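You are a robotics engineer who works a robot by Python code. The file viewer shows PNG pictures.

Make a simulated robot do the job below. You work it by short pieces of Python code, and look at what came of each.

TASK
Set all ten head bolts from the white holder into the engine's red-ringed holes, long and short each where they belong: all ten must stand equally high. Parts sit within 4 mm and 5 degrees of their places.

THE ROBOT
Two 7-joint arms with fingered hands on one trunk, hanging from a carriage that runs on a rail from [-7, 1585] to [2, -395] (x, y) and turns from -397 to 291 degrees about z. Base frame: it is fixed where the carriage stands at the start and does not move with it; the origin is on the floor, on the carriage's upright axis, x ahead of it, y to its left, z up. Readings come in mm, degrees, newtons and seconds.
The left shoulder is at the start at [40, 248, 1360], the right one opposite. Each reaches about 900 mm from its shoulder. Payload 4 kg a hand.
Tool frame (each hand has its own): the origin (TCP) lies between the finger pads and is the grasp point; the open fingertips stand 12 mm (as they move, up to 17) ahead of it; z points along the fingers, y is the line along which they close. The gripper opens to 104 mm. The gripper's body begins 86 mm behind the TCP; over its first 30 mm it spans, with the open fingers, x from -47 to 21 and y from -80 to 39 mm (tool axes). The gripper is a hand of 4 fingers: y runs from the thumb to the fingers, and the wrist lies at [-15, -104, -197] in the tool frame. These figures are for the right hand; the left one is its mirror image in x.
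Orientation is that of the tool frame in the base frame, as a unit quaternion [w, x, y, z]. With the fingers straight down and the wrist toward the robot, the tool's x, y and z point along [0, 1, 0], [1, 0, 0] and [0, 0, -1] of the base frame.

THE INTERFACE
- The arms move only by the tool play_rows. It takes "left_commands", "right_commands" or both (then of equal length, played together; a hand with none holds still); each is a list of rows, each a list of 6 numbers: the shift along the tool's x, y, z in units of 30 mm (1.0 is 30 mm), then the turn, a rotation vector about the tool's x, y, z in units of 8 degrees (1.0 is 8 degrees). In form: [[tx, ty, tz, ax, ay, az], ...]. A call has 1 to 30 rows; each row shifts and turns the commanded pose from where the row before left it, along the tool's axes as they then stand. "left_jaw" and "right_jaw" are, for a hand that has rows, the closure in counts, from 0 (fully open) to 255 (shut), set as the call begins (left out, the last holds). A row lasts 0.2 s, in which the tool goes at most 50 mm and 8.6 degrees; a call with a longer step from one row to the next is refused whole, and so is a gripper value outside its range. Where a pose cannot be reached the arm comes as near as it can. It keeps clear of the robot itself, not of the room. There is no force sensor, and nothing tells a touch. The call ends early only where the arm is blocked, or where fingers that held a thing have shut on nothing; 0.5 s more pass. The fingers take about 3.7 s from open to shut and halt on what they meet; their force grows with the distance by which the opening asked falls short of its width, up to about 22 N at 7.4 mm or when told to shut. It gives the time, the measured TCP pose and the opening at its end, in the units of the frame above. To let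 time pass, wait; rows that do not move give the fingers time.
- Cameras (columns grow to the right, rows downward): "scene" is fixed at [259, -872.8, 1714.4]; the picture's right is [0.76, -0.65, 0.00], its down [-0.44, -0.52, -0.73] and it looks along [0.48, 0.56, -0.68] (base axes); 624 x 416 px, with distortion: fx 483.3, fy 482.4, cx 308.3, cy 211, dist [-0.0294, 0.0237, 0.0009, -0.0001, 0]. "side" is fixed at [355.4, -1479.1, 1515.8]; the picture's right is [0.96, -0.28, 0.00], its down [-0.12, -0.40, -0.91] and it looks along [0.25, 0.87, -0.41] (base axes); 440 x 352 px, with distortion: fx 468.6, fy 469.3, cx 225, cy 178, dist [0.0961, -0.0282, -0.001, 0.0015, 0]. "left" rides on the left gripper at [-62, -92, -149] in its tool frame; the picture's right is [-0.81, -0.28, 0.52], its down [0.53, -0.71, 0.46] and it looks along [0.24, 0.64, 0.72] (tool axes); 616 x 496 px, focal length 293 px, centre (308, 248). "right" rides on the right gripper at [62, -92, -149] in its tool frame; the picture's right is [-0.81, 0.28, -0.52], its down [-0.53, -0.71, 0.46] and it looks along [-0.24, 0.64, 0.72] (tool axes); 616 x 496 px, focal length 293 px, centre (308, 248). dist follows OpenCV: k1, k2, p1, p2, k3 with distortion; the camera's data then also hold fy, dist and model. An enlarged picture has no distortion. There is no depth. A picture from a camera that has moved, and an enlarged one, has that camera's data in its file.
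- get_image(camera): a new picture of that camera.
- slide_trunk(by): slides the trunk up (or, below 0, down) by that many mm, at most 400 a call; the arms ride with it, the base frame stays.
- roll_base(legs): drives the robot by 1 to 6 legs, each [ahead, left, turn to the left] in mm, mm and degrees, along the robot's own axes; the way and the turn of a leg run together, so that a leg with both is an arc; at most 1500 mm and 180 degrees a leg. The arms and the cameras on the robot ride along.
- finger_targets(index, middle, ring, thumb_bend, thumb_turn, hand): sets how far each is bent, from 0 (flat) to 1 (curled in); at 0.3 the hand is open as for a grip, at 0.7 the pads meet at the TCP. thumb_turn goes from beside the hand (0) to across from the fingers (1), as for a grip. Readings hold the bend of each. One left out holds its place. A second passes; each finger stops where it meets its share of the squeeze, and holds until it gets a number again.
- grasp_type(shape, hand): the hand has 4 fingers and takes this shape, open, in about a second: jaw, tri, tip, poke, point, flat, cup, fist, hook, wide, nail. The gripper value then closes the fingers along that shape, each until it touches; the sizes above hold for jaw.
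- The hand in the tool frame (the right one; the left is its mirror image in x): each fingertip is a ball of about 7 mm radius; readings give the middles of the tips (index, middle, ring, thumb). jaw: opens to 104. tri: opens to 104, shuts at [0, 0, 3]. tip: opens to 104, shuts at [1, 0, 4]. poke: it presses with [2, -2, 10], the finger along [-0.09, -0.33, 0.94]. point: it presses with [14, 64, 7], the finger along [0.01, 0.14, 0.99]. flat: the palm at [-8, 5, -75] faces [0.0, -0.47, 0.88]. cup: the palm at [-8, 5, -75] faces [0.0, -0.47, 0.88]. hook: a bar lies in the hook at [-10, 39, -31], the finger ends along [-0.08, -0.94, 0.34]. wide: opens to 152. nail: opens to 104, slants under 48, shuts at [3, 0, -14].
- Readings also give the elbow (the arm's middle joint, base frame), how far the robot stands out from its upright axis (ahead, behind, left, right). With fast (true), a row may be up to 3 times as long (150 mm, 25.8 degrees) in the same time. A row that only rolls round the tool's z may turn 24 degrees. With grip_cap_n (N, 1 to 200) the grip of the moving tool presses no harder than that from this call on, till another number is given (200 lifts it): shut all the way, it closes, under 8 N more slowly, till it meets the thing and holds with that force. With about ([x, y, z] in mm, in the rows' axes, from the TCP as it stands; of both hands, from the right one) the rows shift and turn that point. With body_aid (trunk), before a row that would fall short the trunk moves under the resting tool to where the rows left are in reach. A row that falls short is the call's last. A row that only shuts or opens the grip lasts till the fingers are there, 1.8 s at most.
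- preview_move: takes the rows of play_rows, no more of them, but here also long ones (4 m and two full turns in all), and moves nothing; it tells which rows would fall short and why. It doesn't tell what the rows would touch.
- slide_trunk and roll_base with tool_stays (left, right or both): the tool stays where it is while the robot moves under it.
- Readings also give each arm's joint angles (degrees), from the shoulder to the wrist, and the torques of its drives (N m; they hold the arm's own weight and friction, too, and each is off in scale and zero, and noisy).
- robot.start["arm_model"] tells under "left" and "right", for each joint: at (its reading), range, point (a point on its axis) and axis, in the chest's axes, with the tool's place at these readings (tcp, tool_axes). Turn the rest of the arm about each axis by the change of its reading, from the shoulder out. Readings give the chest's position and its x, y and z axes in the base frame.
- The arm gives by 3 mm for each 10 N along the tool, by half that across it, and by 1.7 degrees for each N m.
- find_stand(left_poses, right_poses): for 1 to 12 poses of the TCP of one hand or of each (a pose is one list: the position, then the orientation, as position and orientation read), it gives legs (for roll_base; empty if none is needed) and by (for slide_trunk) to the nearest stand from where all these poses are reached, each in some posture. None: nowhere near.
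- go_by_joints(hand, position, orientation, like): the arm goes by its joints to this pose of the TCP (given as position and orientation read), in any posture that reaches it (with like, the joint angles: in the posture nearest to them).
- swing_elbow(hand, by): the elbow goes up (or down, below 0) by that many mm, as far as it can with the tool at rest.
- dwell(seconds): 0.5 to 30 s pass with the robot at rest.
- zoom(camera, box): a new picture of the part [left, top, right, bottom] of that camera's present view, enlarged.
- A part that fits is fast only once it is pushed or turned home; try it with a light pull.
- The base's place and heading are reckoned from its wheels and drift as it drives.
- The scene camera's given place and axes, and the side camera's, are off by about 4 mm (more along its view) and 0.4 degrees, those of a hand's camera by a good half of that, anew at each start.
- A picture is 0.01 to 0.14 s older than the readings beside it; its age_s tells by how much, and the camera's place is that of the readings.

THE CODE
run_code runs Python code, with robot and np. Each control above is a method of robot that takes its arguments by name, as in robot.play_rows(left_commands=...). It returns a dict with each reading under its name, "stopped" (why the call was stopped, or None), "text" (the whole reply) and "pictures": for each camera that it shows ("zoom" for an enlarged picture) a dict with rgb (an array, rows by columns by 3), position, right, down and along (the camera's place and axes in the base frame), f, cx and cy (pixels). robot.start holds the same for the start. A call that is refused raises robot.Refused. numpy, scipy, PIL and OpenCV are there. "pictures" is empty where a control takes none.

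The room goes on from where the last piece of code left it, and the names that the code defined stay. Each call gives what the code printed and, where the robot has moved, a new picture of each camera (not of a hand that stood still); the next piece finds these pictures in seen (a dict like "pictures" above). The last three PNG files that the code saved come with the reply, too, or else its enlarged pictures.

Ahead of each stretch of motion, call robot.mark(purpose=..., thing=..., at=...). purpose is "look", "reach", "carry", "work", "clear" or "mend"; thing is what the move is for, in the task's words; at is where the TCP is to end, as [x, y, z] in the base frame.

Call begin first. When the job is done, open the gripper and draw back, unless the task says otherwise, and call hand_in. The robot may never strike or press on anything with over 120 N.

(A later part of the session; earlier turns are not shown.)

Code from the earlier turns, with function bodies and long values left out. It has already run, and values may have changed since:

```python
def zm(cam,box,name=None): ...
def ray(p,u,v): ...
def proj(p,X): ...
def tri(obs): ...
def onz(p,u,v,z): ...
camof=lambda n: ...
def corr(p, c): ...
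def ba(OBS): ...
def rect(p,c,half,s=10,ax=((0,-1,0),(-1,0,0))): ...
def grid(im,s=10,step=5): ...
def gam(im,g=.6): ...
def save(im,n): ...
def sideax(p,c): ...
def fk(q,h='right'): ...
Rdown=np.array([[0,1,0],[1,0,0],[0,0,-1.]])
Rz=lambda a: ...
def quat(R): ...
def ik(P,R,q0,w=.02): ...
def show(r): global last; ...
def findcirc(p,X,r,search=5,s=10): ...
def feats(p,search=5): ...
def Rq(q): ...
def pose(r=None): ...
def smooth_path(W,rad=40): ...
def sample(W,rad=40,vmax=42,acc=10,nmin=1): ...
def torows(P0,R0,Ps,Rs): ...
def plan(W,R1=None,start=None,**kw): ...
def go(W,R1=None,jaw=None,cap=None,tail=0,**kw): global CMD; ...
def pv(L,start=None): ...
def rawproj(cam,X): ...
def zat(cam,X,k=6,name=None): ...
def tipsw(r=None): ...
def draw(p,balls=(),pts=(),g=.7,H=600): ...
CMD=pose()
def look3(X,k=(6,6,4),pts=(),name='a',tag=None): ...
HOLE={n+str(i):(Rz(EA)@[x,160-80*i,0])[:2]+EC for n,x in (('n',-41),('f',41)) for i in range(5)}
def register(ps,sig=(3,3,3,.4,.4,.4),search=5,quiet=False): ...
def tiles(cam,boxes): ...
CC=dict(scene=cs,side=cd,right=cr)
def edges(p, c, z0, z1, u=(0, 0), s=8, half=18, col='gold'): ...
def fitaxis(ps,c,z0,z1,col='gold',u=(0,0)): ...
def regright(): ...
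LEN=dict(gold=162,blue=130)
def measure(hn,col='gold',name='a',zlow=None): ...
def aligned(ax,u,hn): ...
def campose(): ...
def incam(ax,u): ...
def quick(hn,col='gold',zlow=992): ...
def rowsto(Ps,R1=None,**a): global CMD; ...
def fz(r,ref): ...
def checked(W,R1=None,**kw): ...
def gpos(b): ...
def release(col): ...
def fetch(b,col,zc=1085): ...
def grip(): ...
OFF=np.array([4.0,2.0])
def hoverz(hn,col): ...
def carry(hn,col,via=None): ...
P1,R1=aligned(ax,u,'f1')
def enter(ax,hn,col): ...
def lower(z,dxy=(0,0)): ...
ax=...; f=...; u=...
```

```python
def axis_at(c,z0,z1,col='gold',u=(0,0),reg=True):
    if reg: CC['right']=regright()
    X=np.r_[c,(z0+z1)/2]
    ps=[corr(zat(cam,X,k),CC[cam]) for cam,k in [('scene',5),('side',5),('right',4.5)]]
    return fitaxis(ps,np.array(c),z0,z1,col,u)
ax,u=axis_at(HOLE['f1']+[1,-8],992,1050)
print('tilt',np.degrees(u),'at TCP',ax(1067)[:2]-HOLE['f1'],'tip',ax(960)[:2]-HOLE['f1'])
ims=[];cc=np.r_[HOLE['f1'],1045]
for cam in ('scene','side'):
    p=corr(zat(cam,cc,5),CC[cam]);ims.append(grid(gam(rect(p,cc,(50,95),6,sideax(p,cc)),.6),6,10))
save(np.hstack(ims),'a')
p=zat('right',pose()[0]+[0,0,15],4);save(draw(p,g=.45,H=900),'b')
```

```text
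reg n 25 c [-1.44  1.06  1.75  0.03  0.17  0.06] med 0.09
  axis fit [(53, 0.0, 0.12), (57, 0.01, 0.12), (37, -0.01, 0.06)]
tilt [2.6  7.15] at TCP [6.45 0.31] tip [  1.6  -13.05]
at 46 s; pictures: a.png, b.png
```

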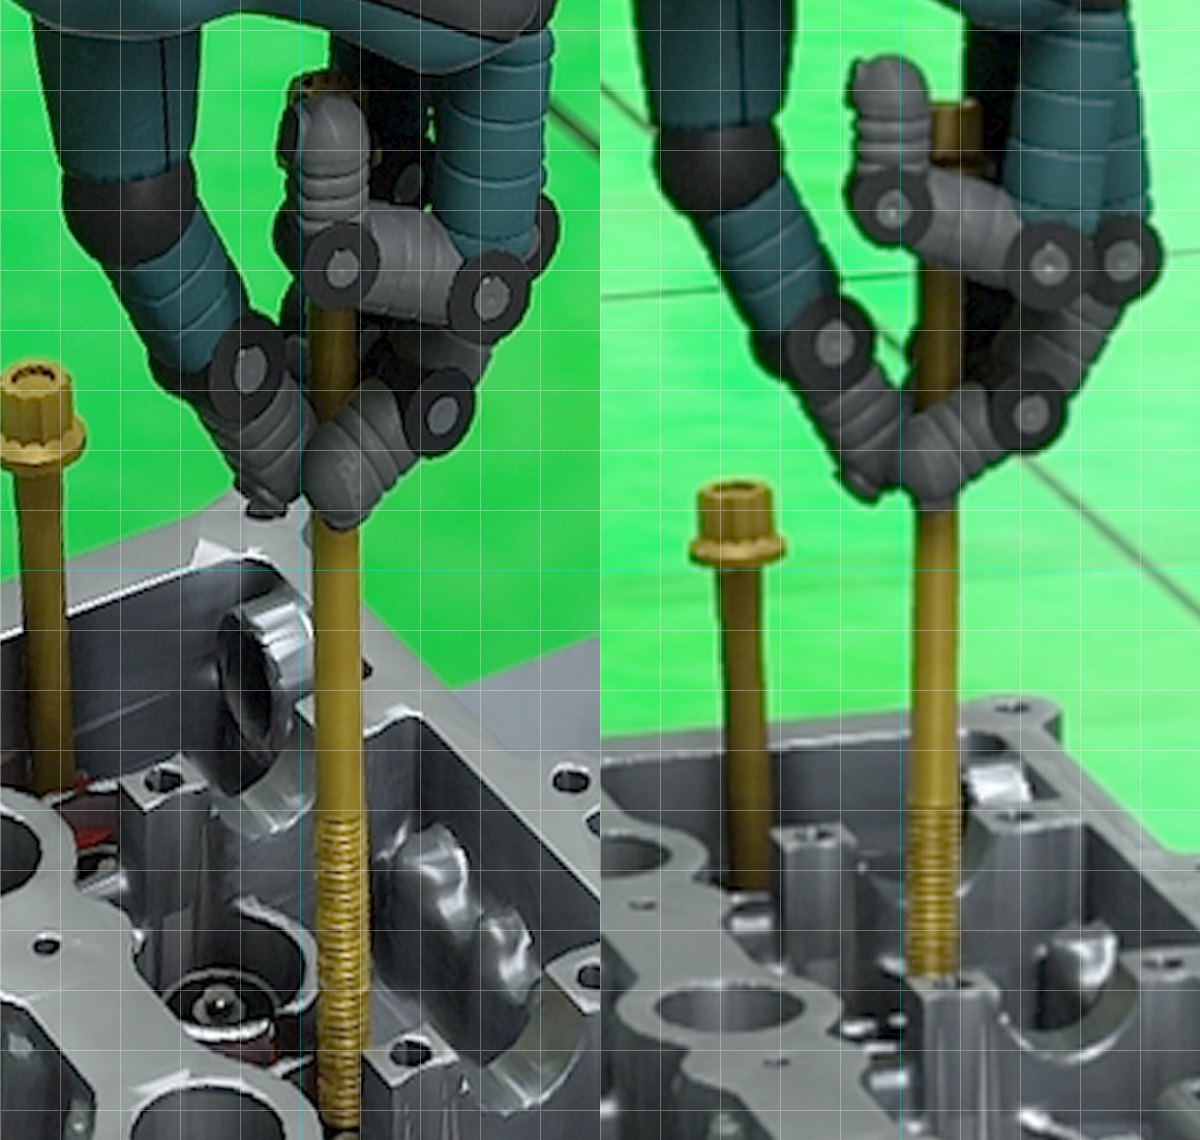

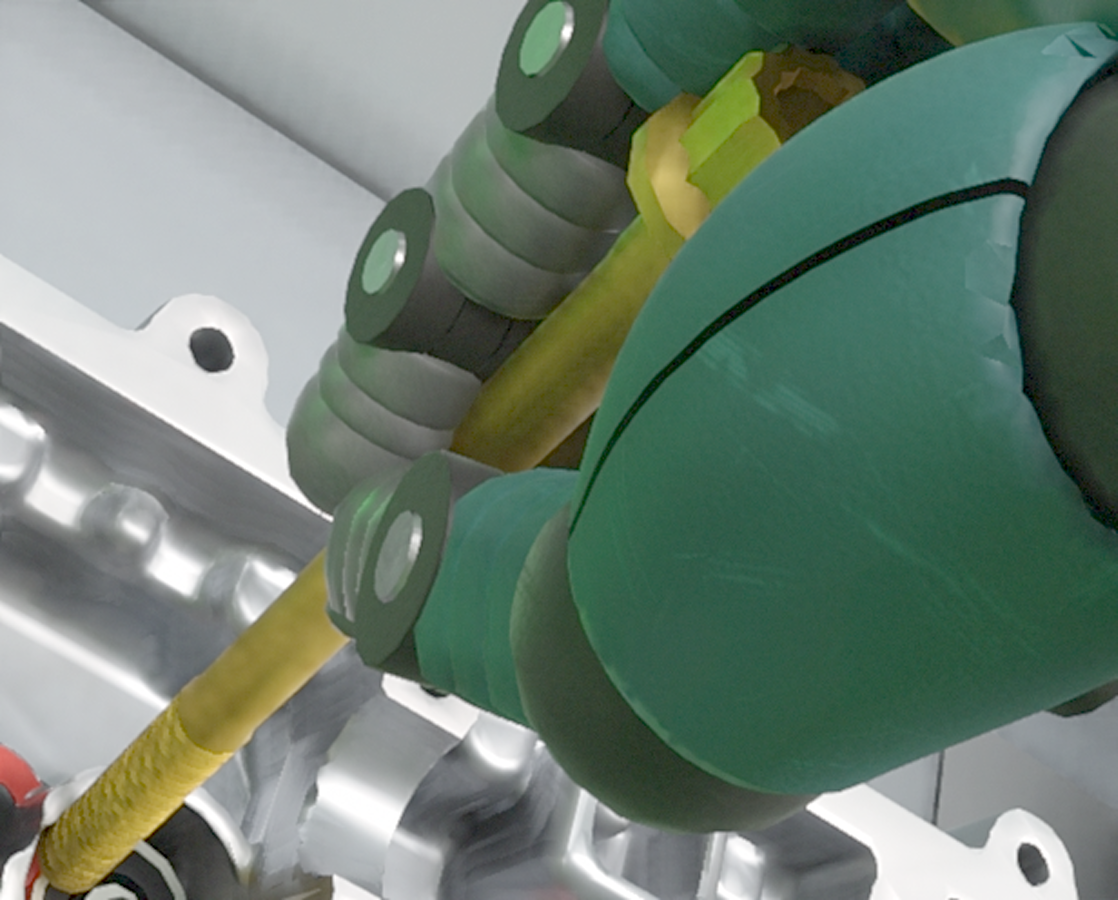

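```python
P=CMD[0].copy()
robot.mark(purpose='mend',thing='long gold head bolt that missed its hole',at=(P+[0,0,22]).tolist())
r=rowsto([P+[0,0,d] for d in (4,9,15,20,22)])
def view2(cc,name='a',half=(45,95)):
    ims=[]
    for cam,k in (('scene',5),('side',5),('right',3.5)):
        p=corr(zat(cam,cc,k),CC[cam]);ims.append(grid(gam(rect(p,cc,half,5,sideax(p,cc)),.7),5,10))
    save(np.hstack(ims),name)
ax,u=axis_at(HOLE['f1']+[1,-8],992,1065)
print('tilt',np.degrees(u),'at TCP',ax(1087)[:2]-HOLE['f1'],'tip',ax(978)[:2]-HOLE['f1'])
view2(np.r_[HOLE['f1'],1055])
```

```text
t 47.2 stop None P [818.9, 67.5, 1088.3] q [0.021, 0.708, 0.706, 0.001] w 0.0
  tips [[10.5, 5.4, 4.6], [-9.8, 2.7, 2.3], [-25.1, -3.6, -66.1], [0.8, 1.7, 0.3]] J [-55.2, 122.9, 23.0, 79.1, 72.2, -53.3, 91.3] tq [12.92, 7.44, 5.1, -4.84, -0.48, 0.01, -0.07] chest [1.8, -157.2, 1360.9]
  rows 5 err [ 1.34  0.98 -0.7 ] [-0.04 -0.03 -0.16]
  reg n 35 c [-1.86  1.42  0.4   0.15  0.17  0.12] med 0.09
  axis fit [(67, -0.05, 0.09), (72, 0.04, 0.12), (51, 0.01, 0.09)]
tilt [-7.24  2.03] at TCP [ 9.14 -1.4 ] tip [22.9  -5.26]
at 47 s; pictures: scene, right, side, a.png
```

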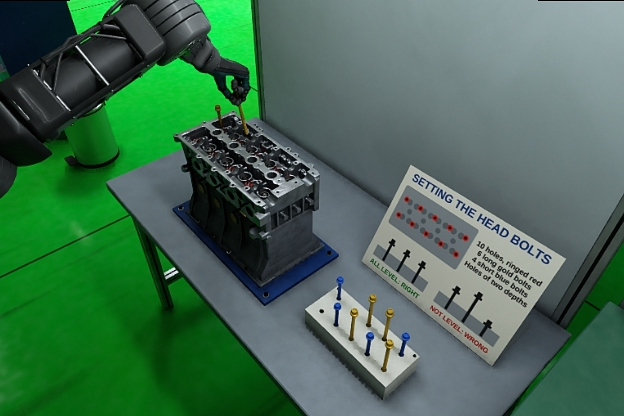

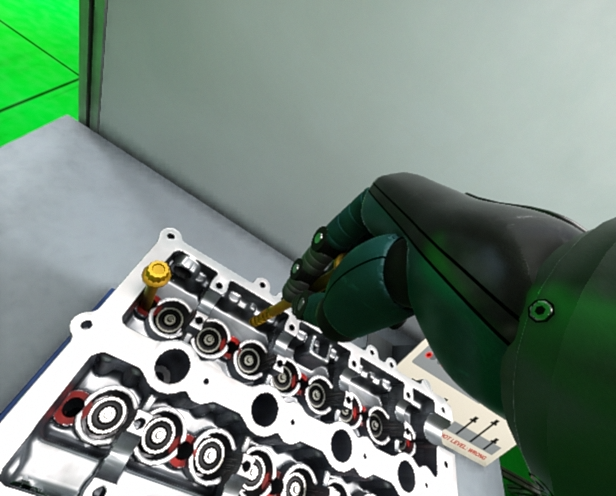

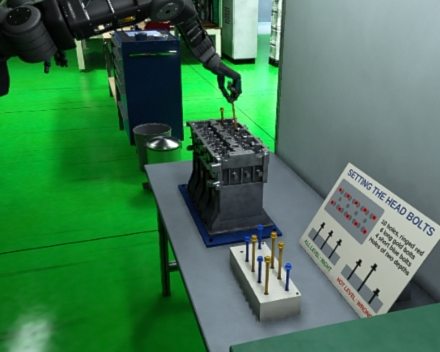

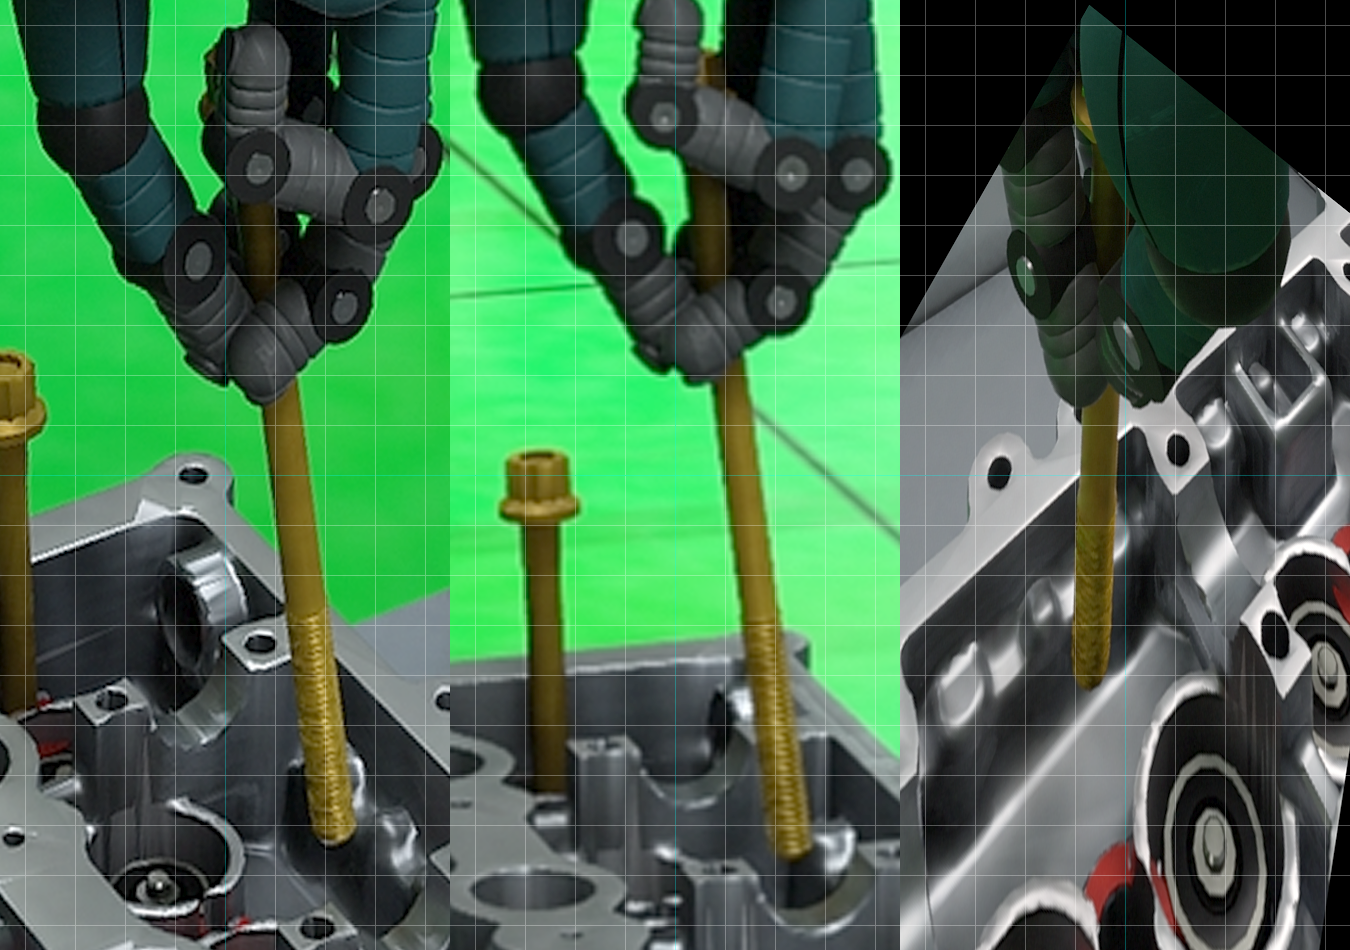

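```python
P1,R1=aligned(ax,u,'f1');P1[2]-=2
print(robot.preview_move(right_commands=torows(*CMD,[P1,np.r_[P1[:2],1010]],[R1,R1]))['text'])
robot.mark(purpose='mend',thing='long gold head bolt that missed its hole',at=P1.tolist())
r=go([P1],R1,acc=4,nmin=4)
ax,u=axis_at(HOLE['f1'],992,1062)
print('tilt',np.degrees(u),'at TCP',ax(1085)[:2]-HOLE['f1'],'tip',ax(976)[:2]-HOLE['f1'])
view2(np.r_[HOLE['f1'],1055])
```

```text
every row is in reach
right fingertips at the last pose, as now bent (base frame): [[816.0, 78.0, 1003.0], [813.0, 58.0, 1006.0], [812.0, 42.0, 1074.0], [811.0, 69.0, 1008.0]]
t 48.3 stop None P [811.0, 66.8, 1084.5] q [-0.036, 0.707, 0.706, -0.031] w 0.0
  tips [[10.5, 5.4, 4.6], [-9.8, 2.7, 2.3], [-25.1, -3.6, -66.1], [0.8, 1.7, 0.3]] J [-56.4, 121.3, 26.2, 75.9, 81.9, -53.0, 82.4] tq [13.13, 6.76, 5.26, -4.32, -0.38, 0.15, -0.06] chest [1.9, -157.2, 1360.9]
  rows 4 err [ 2.41 -1.07 -2.5 ] [-0.03  0.01 -0.15]
  reg n 34 c [-2.19  2.63  0.85  0.35  0.26  0.08] med 0.1
  axis fit [(65, -0.03, 0.09), (69, 0.06, 0.15), (53, 0.01, 0.05)]
tilt [-1.99 -0.23] at TCP [ 0.79 -0.06] tip [4.58 0.38]
at 48 s; pictures: scene, right, side, a.png
```

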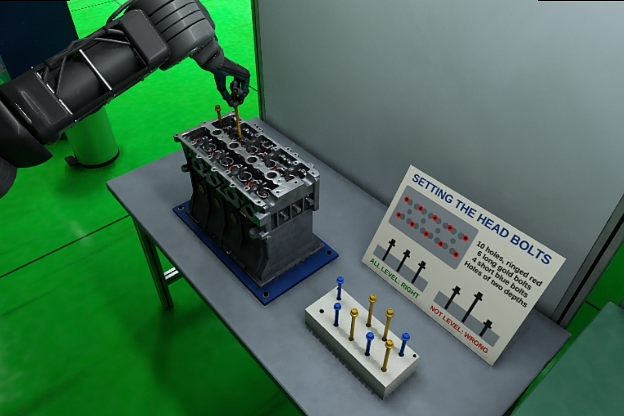

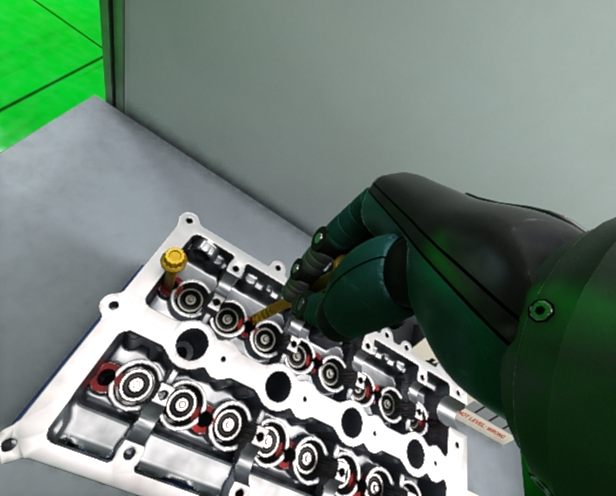

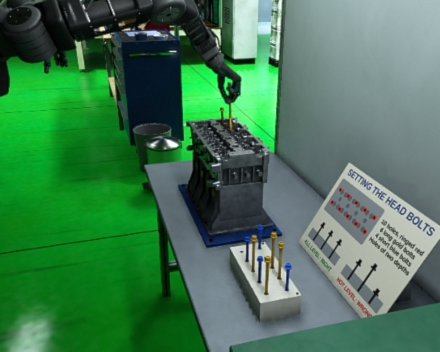

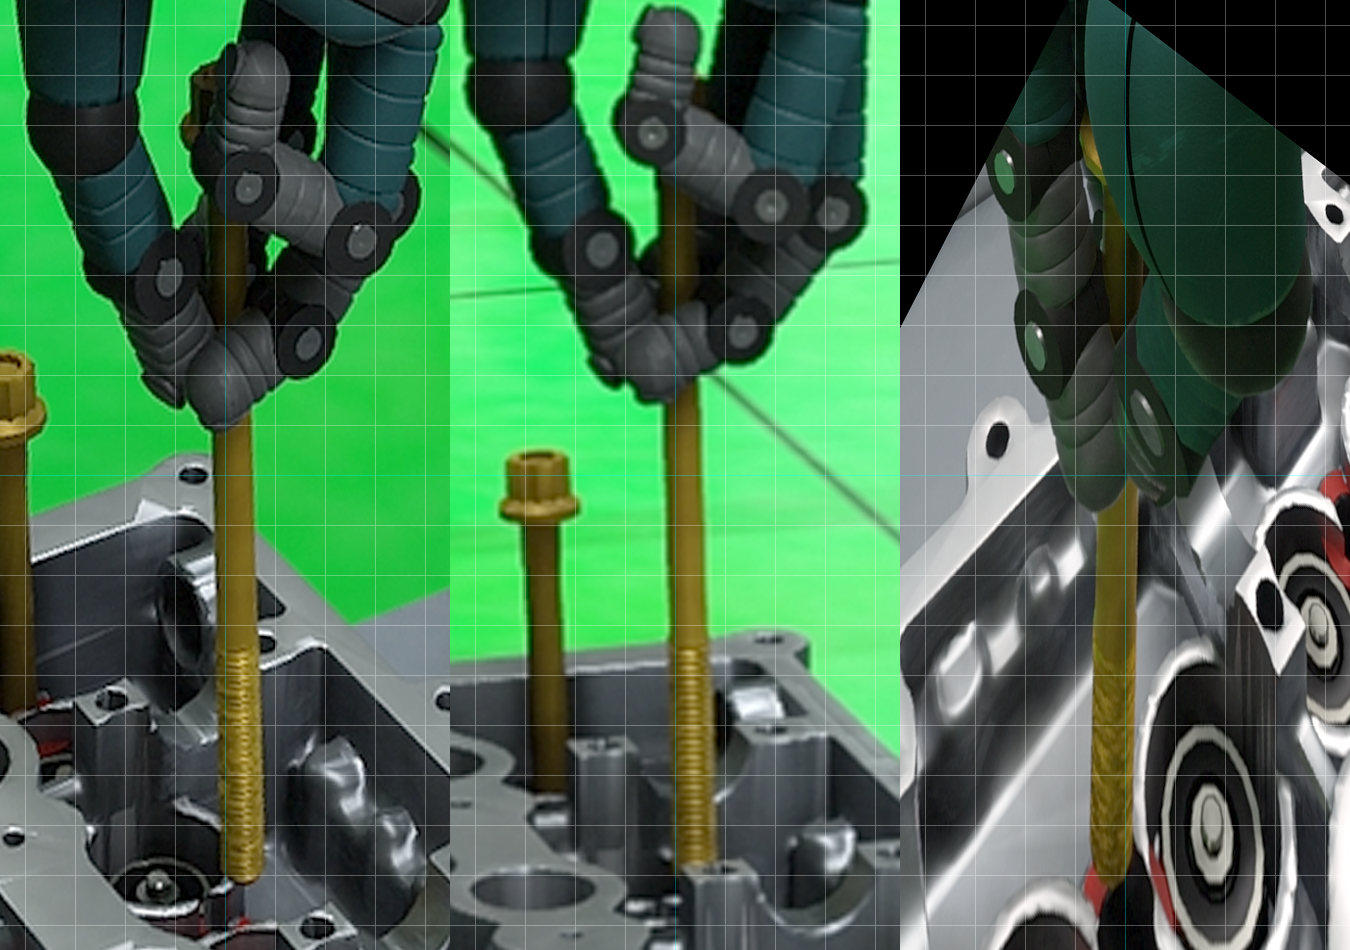

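```python
P=CMD[0].copy()
r=rowsto([P+[-3,-.2,-1],P+[-5,-.4,-2]])
def rep(hn,ztip,ztop,col='gold'):
    ax,u=axis_at(HOLE[hn],992,ztop,col);e=ax(ztip)[:2]-HOLE[hn]
    print('tilt',np.degrees(u),'at TCP',ax(pose()[0][2])[:2]-HOLE[hn],'tip',e);return ax,u,e
ax,u,e=rep('f1',972,1060)
if np.linalg.norm(e)<1.8:
    P=CMD[0]-np.r_[e*.8,0];ref=last
    r=rowsto([P-[0,0,d] for d in (1,5,10,15,19)]);print(fz(r,ref))
    ax,u,e=rep('f1',958,1042)
view2(np.r_[HOLE['f1'],1040])
```

```text
t 49.0 stop None P [804.7, 67.6, 1083.1] q [-0.036, 0.707, 0.706, -0.03] w 0.0
  tips [[10.5, 5.4, 4.6], [-9.8, 2.7, 2.3], [-25.1, -3.6, -66.1], [0.8, 1.7, 0.3]] J [-55.7, 121.0, 25.7, 77.4, 80.9, -53.2, 83.7] tq [13.39, 6.67, 4.96, -4.01, -0.48, 0.0, -0.03] chest [1.8, -157.2, 1360.9]
  rows 2 err [ 1.11  0.13 -1.9 ] [ 0.05 -0.07 -0.15]
  reg n 34 c [-1.05  0.14  1.91  0.01  0.19 -0.01] med 0.1
  axis fit [(50, 0.02, 0.11), (67, -0.03, 0.12), (48, -0.01, 0.07)]
tilt [-1.45 -0.27] at TCP [-3.22  0.  ] tip [-0.4   0.53]
t 50.4 stop None P [805.3, 68.3, 1064.5] q [-0.036, 0.707, 0.706, -0.031] w 0.0
  tips [[10.5, 5.4, 4.6], [-9.8, 2.7, 2.3], [-25.1, -3.6, -66.1], [0.8, 1.7, 0.3]] J [-58.5, 121.6, 25.7, 76.5, 80.6, -51.1, 85.0] tq [12.92, 6.24, 4.89, -4.59, -0.45, 0.12, -0.08] chest [1.8, -157.2, 1360.9]
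  rows 5 err [ 1.39  1.26 -1.5 ] [-0.03  0.01 -0.15]
0.10674218937038384
  reg n 26 c [-0.61  0.31  0.91  0.03  0.25  0.14] med 0.1
  axis fit [(34, -0.07, 0.12), (48, 0.03, 0.1), (29, 0.04, 0.08)]
tilt [-1.09 -0.05] at TCP [-3.73 -0.46] tip [-1.7  -0.36]
at 50 s; pictures: scene, right, side, a.png
```

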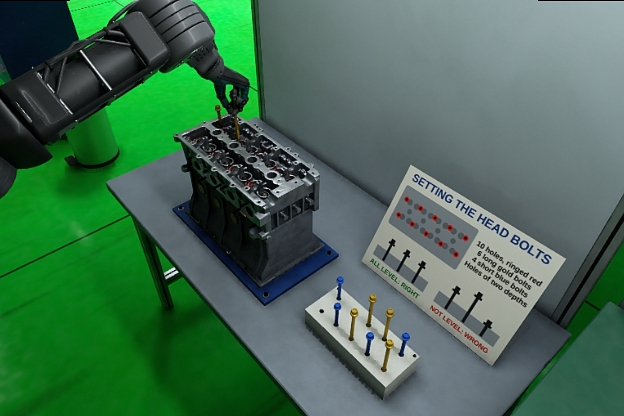

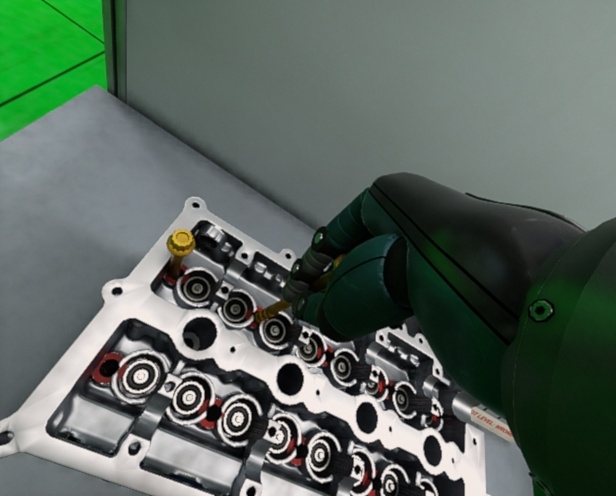

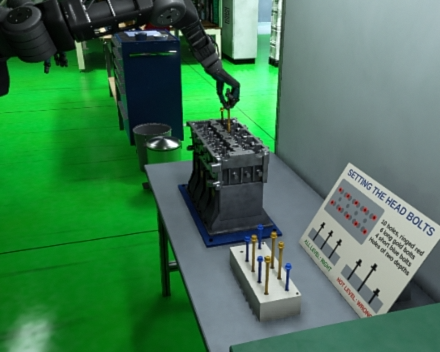

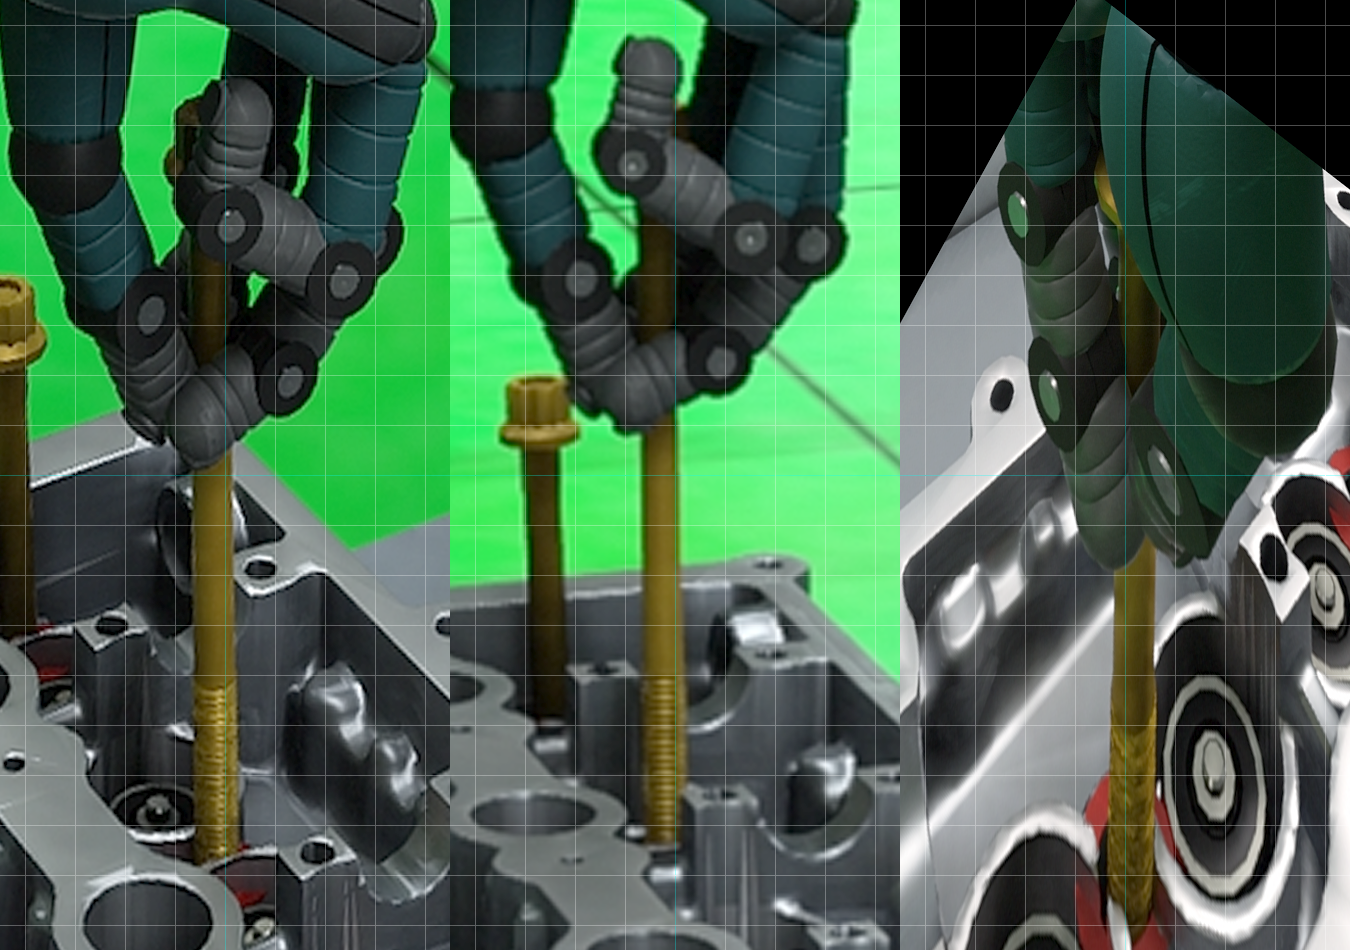

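```python
robot.mark(purpose='carry',thing='long gold head bolt into the red-ringed hole',at=[float(CMD[0][0]+3),float(CMD[0][1]),1014])
f=lower(1014,(3.2,.3))
view2(np.r_[HOLE['f1'],1040],half=(45,60))
```

```text
t 52.1 stop None P [808.7, 68.2, 1011.3] q [-0.036, 0.707, 0.706, -0.031] w 0.0
  tips [[10.5, 5.4, 4.6], [-9.8, 2.7, 2.3], [-25.1, -3.6, -66.1], [0.8, 1.7, 0.3]] J [-64.7, 127.3, 20.3, 72.5, 84.6, -42.2, 88.6] tq [14.21, 5.22, 3.76, -4.6, -0.32, -0.05, -0.02] chest [1.1, -156.4, 1359.9]
  rows 7 err [ 1.59  0.86 -2.7 ] [-0.03  0.01 -0.15]
F at 1014 1.313109984730322
at 52 s; pictures: scene, right, side, a.png
```

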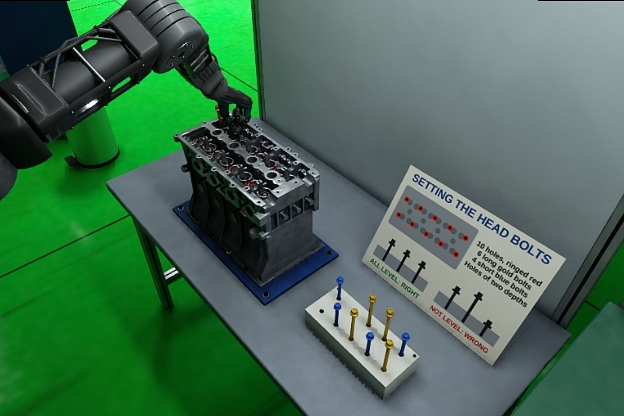

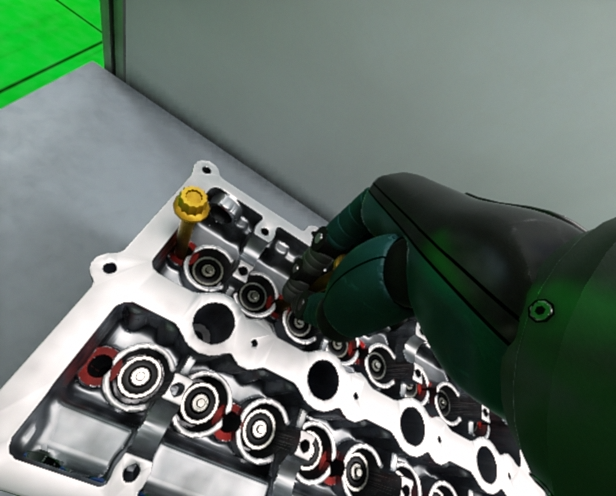

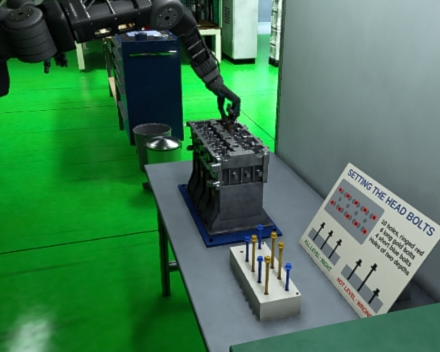

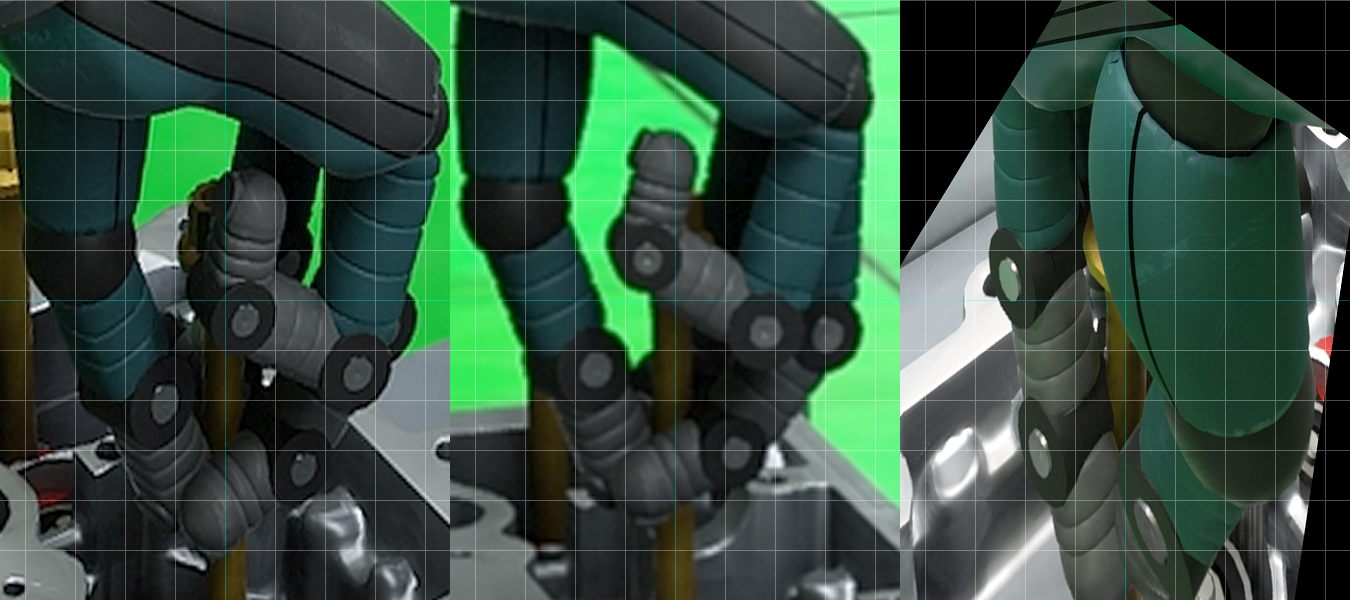

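```python
P1=CMD[0]+[9,-1,4]
robot.mark(purpose='clear',thing='long gold head bolt standing in its hole',at=P1.tolist())
r=go([P1],Rdown,jaw=165,acc=2,nmin=6)
view2(np.r_[HOLE['f1'],1030],half=(45,60))
print(r['right_elbow'])
```

```text
t 53.6 stop None P [817.3, 66.1, 1015.8] q [0.003, 0.707, 0.707, -0.002] w 36.3
  tips [[9.0, 26.1, 4.2], [-9.0, 25.6, 3.9], [-24.6, -7.0, -55.6], [-0.2, -26.5, 2.8]] J [-63.5, 128.7, 17.2, 74.8, 76.1, -41.8, 97.7] tq [13.75, 5.83, 3.73, -5.12, -0.28, -0.17, -0.05] chest [1.1, -156.6, 1359.9]
  rows 6 err [ 1.19 -0.24 -2.2 ] [-0.41 -0.08 -0.  ]
[550.4, -180.2, 1426.7]
at 54 s; pictures: scene, right, side, a.png
```

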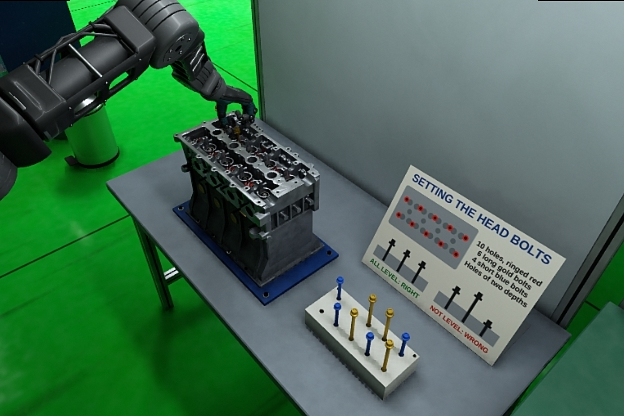

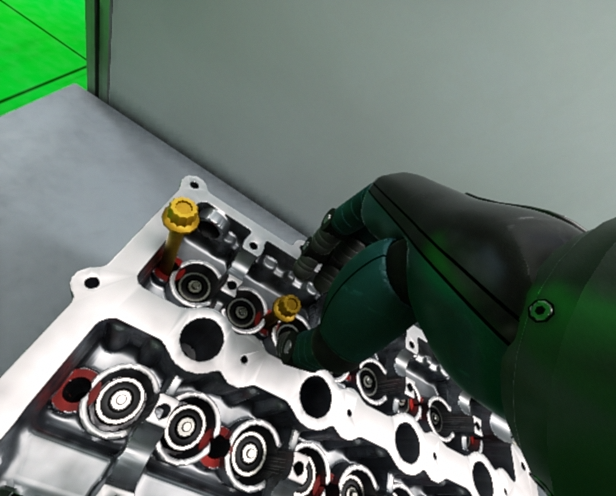

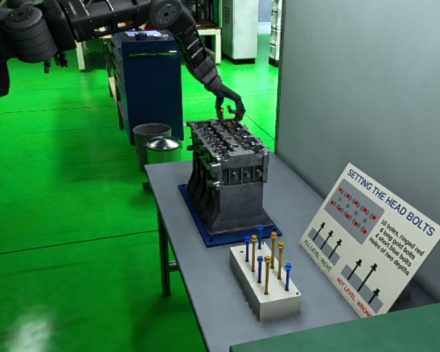

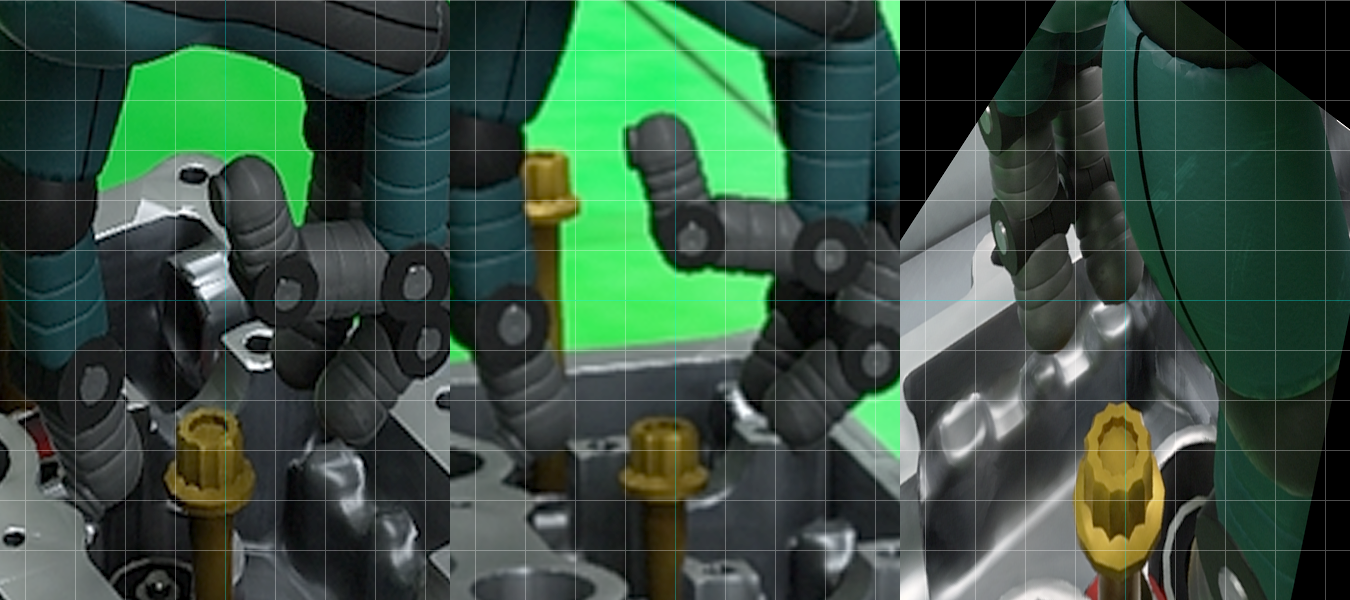

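```python
OPEN=185
def fetch(b,col,zc=1065):
    g=gpos(b);P=CMD[0]
    robot.mark(purpose='reach',thing=col+' head bolt in the holder',at=g.tolist())
    checked([(P[0],P[1],zc),((P[0]+g[0])/2,min(-270,P[1]-120),zc),(g[0],g[1],g[2]+100),g],Rdown,rad=[28,70,60],acc=9,vmax=45,jaw=OPEN)
fetch('F2','long gold')
print(last['right_elbow'])
look3(pose()[0]-[0,0,15])
def heads(hs,z=1020,half=(18,30),name='b',s=8):
    rows=[]
    for cam in ('scene','side'):
        ims=[]
        for hn in hs:
            cc=np.r_[HOLE[hn],z];p=corr(zat(cam,cc,6),CC[cam]);ims.append(grid(gam(rect(p,cc,half,s,sideax(p,cc)),.7),s,5))
        rows.append(np.hstack(ims))
    save(np.vstack(rows),name)
heads(['f0','f1'])
```

```text
t 58.3 stop None P [776.8, -480.9, 866.0] q [0.002, 0.707, 0.707, -0.001] w 28.9
  tips [[8.7, 21.2, 4.1], [-8.9, 20.9, 4.1], [-24.6, -7.0, -55.6], [0.5, -22.2, 3.4]] J [88.1, 114.3, -146.7, 71.8, 17.0, -3.1, 104.7] tq [-2.66, 0.67, 3.22, -3.34, 0.03, -0.25, -0.05] chest [1.1, -156.6, 1360.2]
  rows 21 err [ 0.58  0.47 -1.27] [-0.24 -0.08 -0.  ]
[451.1, -487.1, 1337.5]
at 58 s; pictures: scene, right, side, a.png, b.png
```

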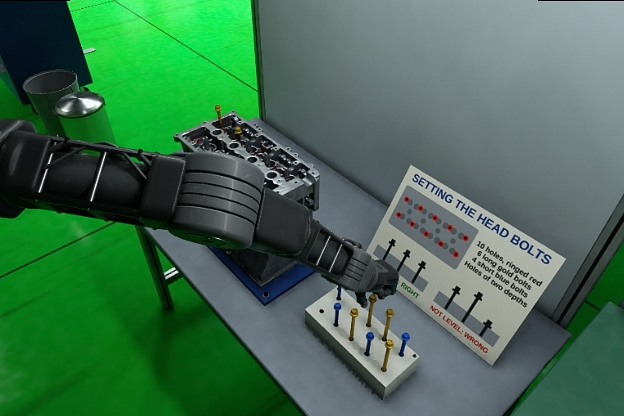

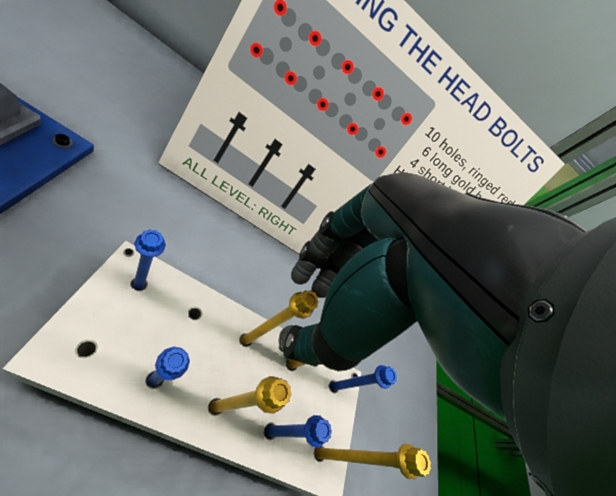

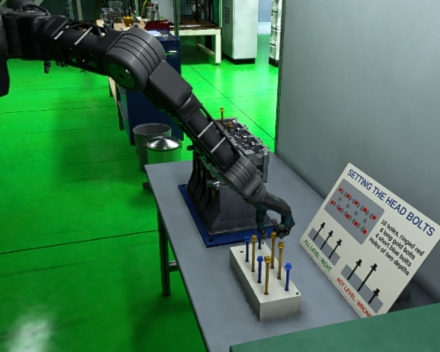

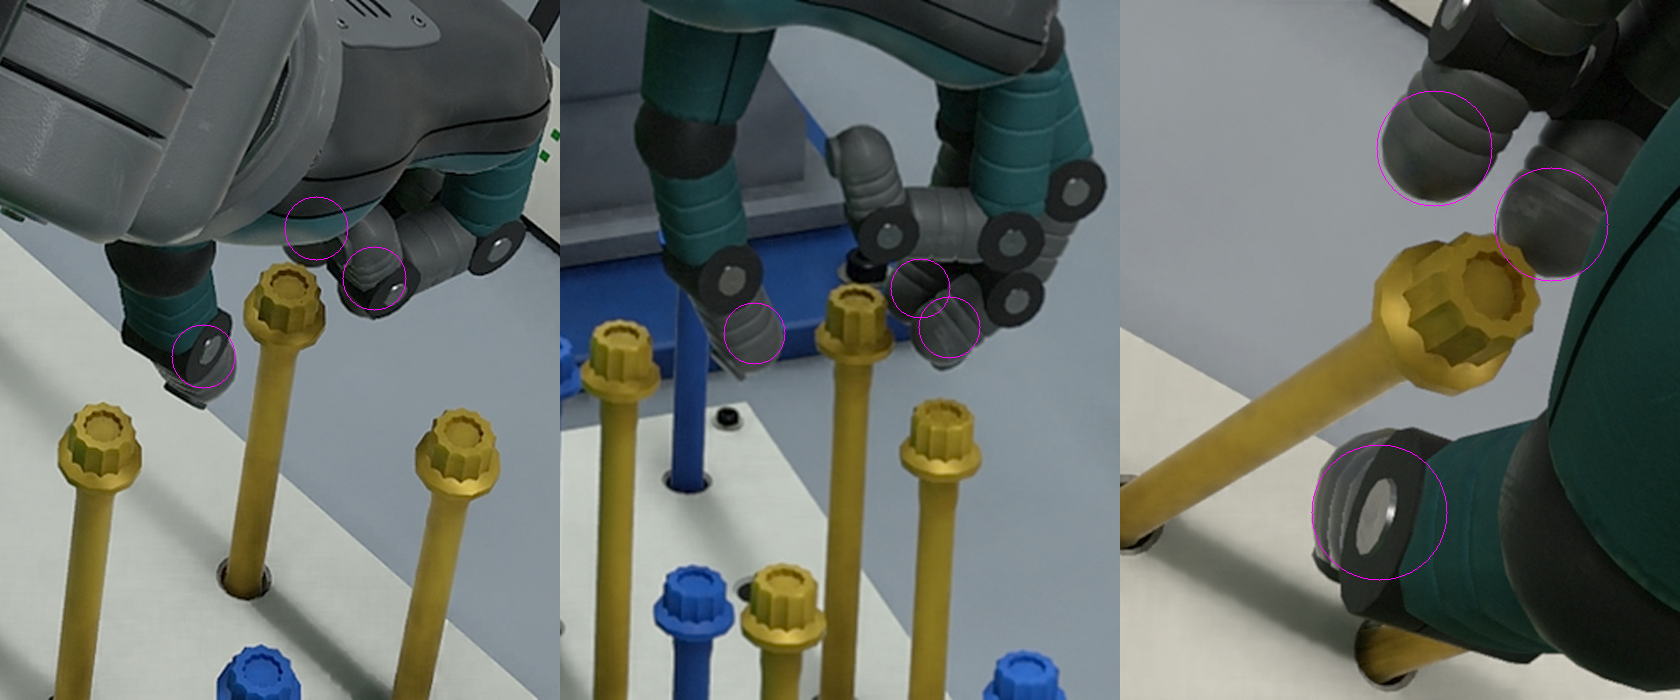

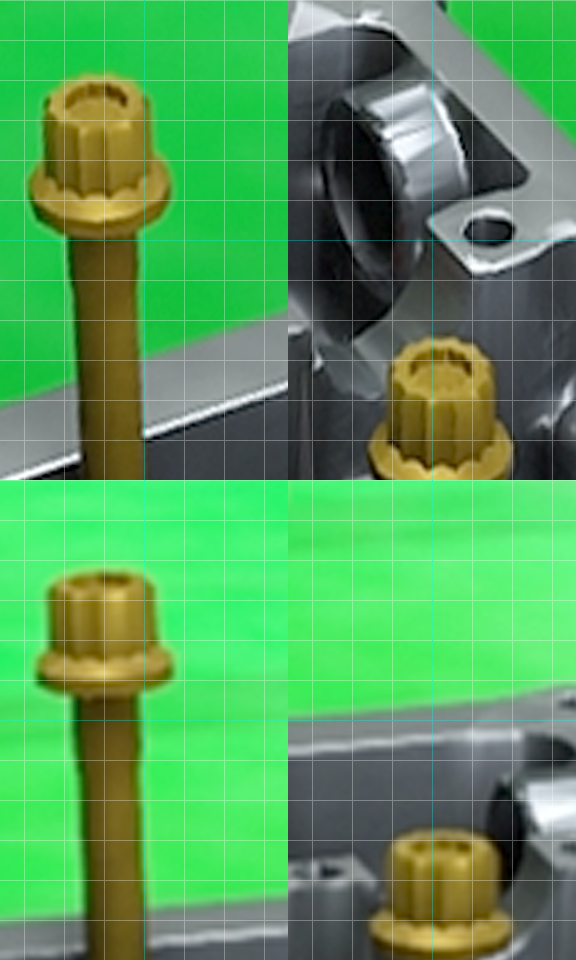

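```python
def cpath(hn,col,P=None):
    P=CMD[0] if P is None else P
    h=HOLE[hn]-OFF;zt=1020+LEN[col];tg=np.r_[h,hoverz(hn,col)]
    return [(P[0],P[1],P[2]+150),((P[0]+2*h[0])/3,-290,zt),(h[0],h[1],zt),tg],[85,55,25]
def pvc(hn,yaw,extra=[],col='gold'):
    W,rad=cpath(hn,col);rows,end=plan(W,Rz(yaw)@Rdown,rad=rad,acc=8,vmax=45)
    Ps=[np.r_[end[0][:2],1003]]+[np.array(e,float) for e in extra]
    return robot.preview_move(right_commands=rows+torows(*end,Ps,[end[1]]*len(Ps)))['text'].split('\n')[0][:150]+' /%d'%len(rows)
for hn in ('n0','n1','f2','n2'):
    for yaw in (0,25): print(hn,yaw,pvc(hn,yaw,[(780,100,1080),(816,146,1035)]))
```

```text
n0 0 every row is in reach /24
n0 25 every row is in reach /24
n1 0 every row is in reach /23
n1 25 every row is in reach /23
f2 0 every row is in reach /21
f2 25 every row is in reach /21
n2 0 every row is in reach /21
n2 25 every row is in reach /21
at 58 s; pictures: scene, side
```

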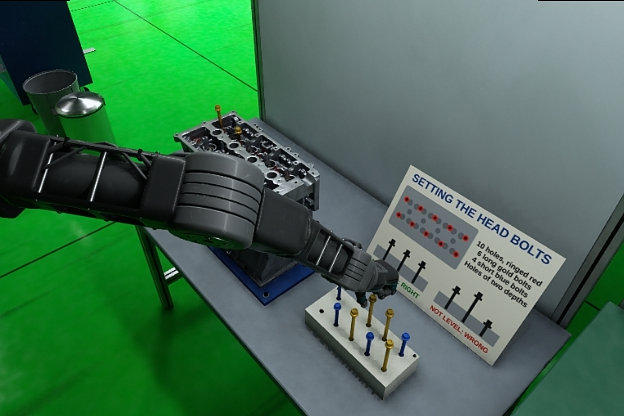

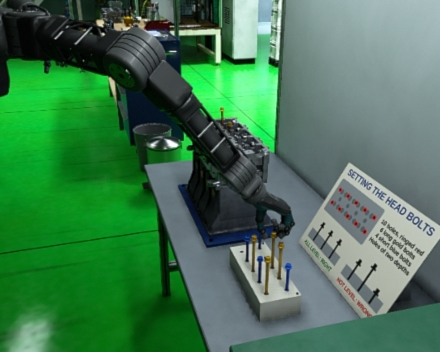

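```python
def grip(cap=5):
    r=robot.play_rows(right_commands=[[0]*6],right_jaw=255,grip_cap_n=cap);show(r)
    if r['right_gripper_width']>13:
        r=robot.dwell(seconds=.8);show(r)
    assert 4<r['right_gripper_width']<15
def carry(hn,col,R1=None):
    W,rad=cpath(hn,col)
    robot.mark(purpose='carry',thing=('long gold' if col=='gold' else 'short blue')+' head bolt to a red-ringed hole',at=W[-1].tolist())
    checked(W,R1,rad=rad,acc=7,vmax=42)
grip()
look3(pose()[0]-[0,0,15])
```

```text
t 59.8 stop None P [777.2, -480.9, 866.8] q [0.002, 0.707, 0.707, -0.001] w 10.9
  tips [[8.0, 11.7, 4.0], [-8.6, 12.1, 3.9], [-25.2, -6.3, -59.4], [-0.4, -10.6, 1.7]] J [87.9, 114.3, -146.5, 71.9, 17.0, -3.2, 104.7] tq [-3.6, 1.42, 3.16, -2.75, 0.01, -0.14, -0.06] chest [1.2, -156.6, 1360.2]
at 60 s; pictures: scene, right, side, a.png
```

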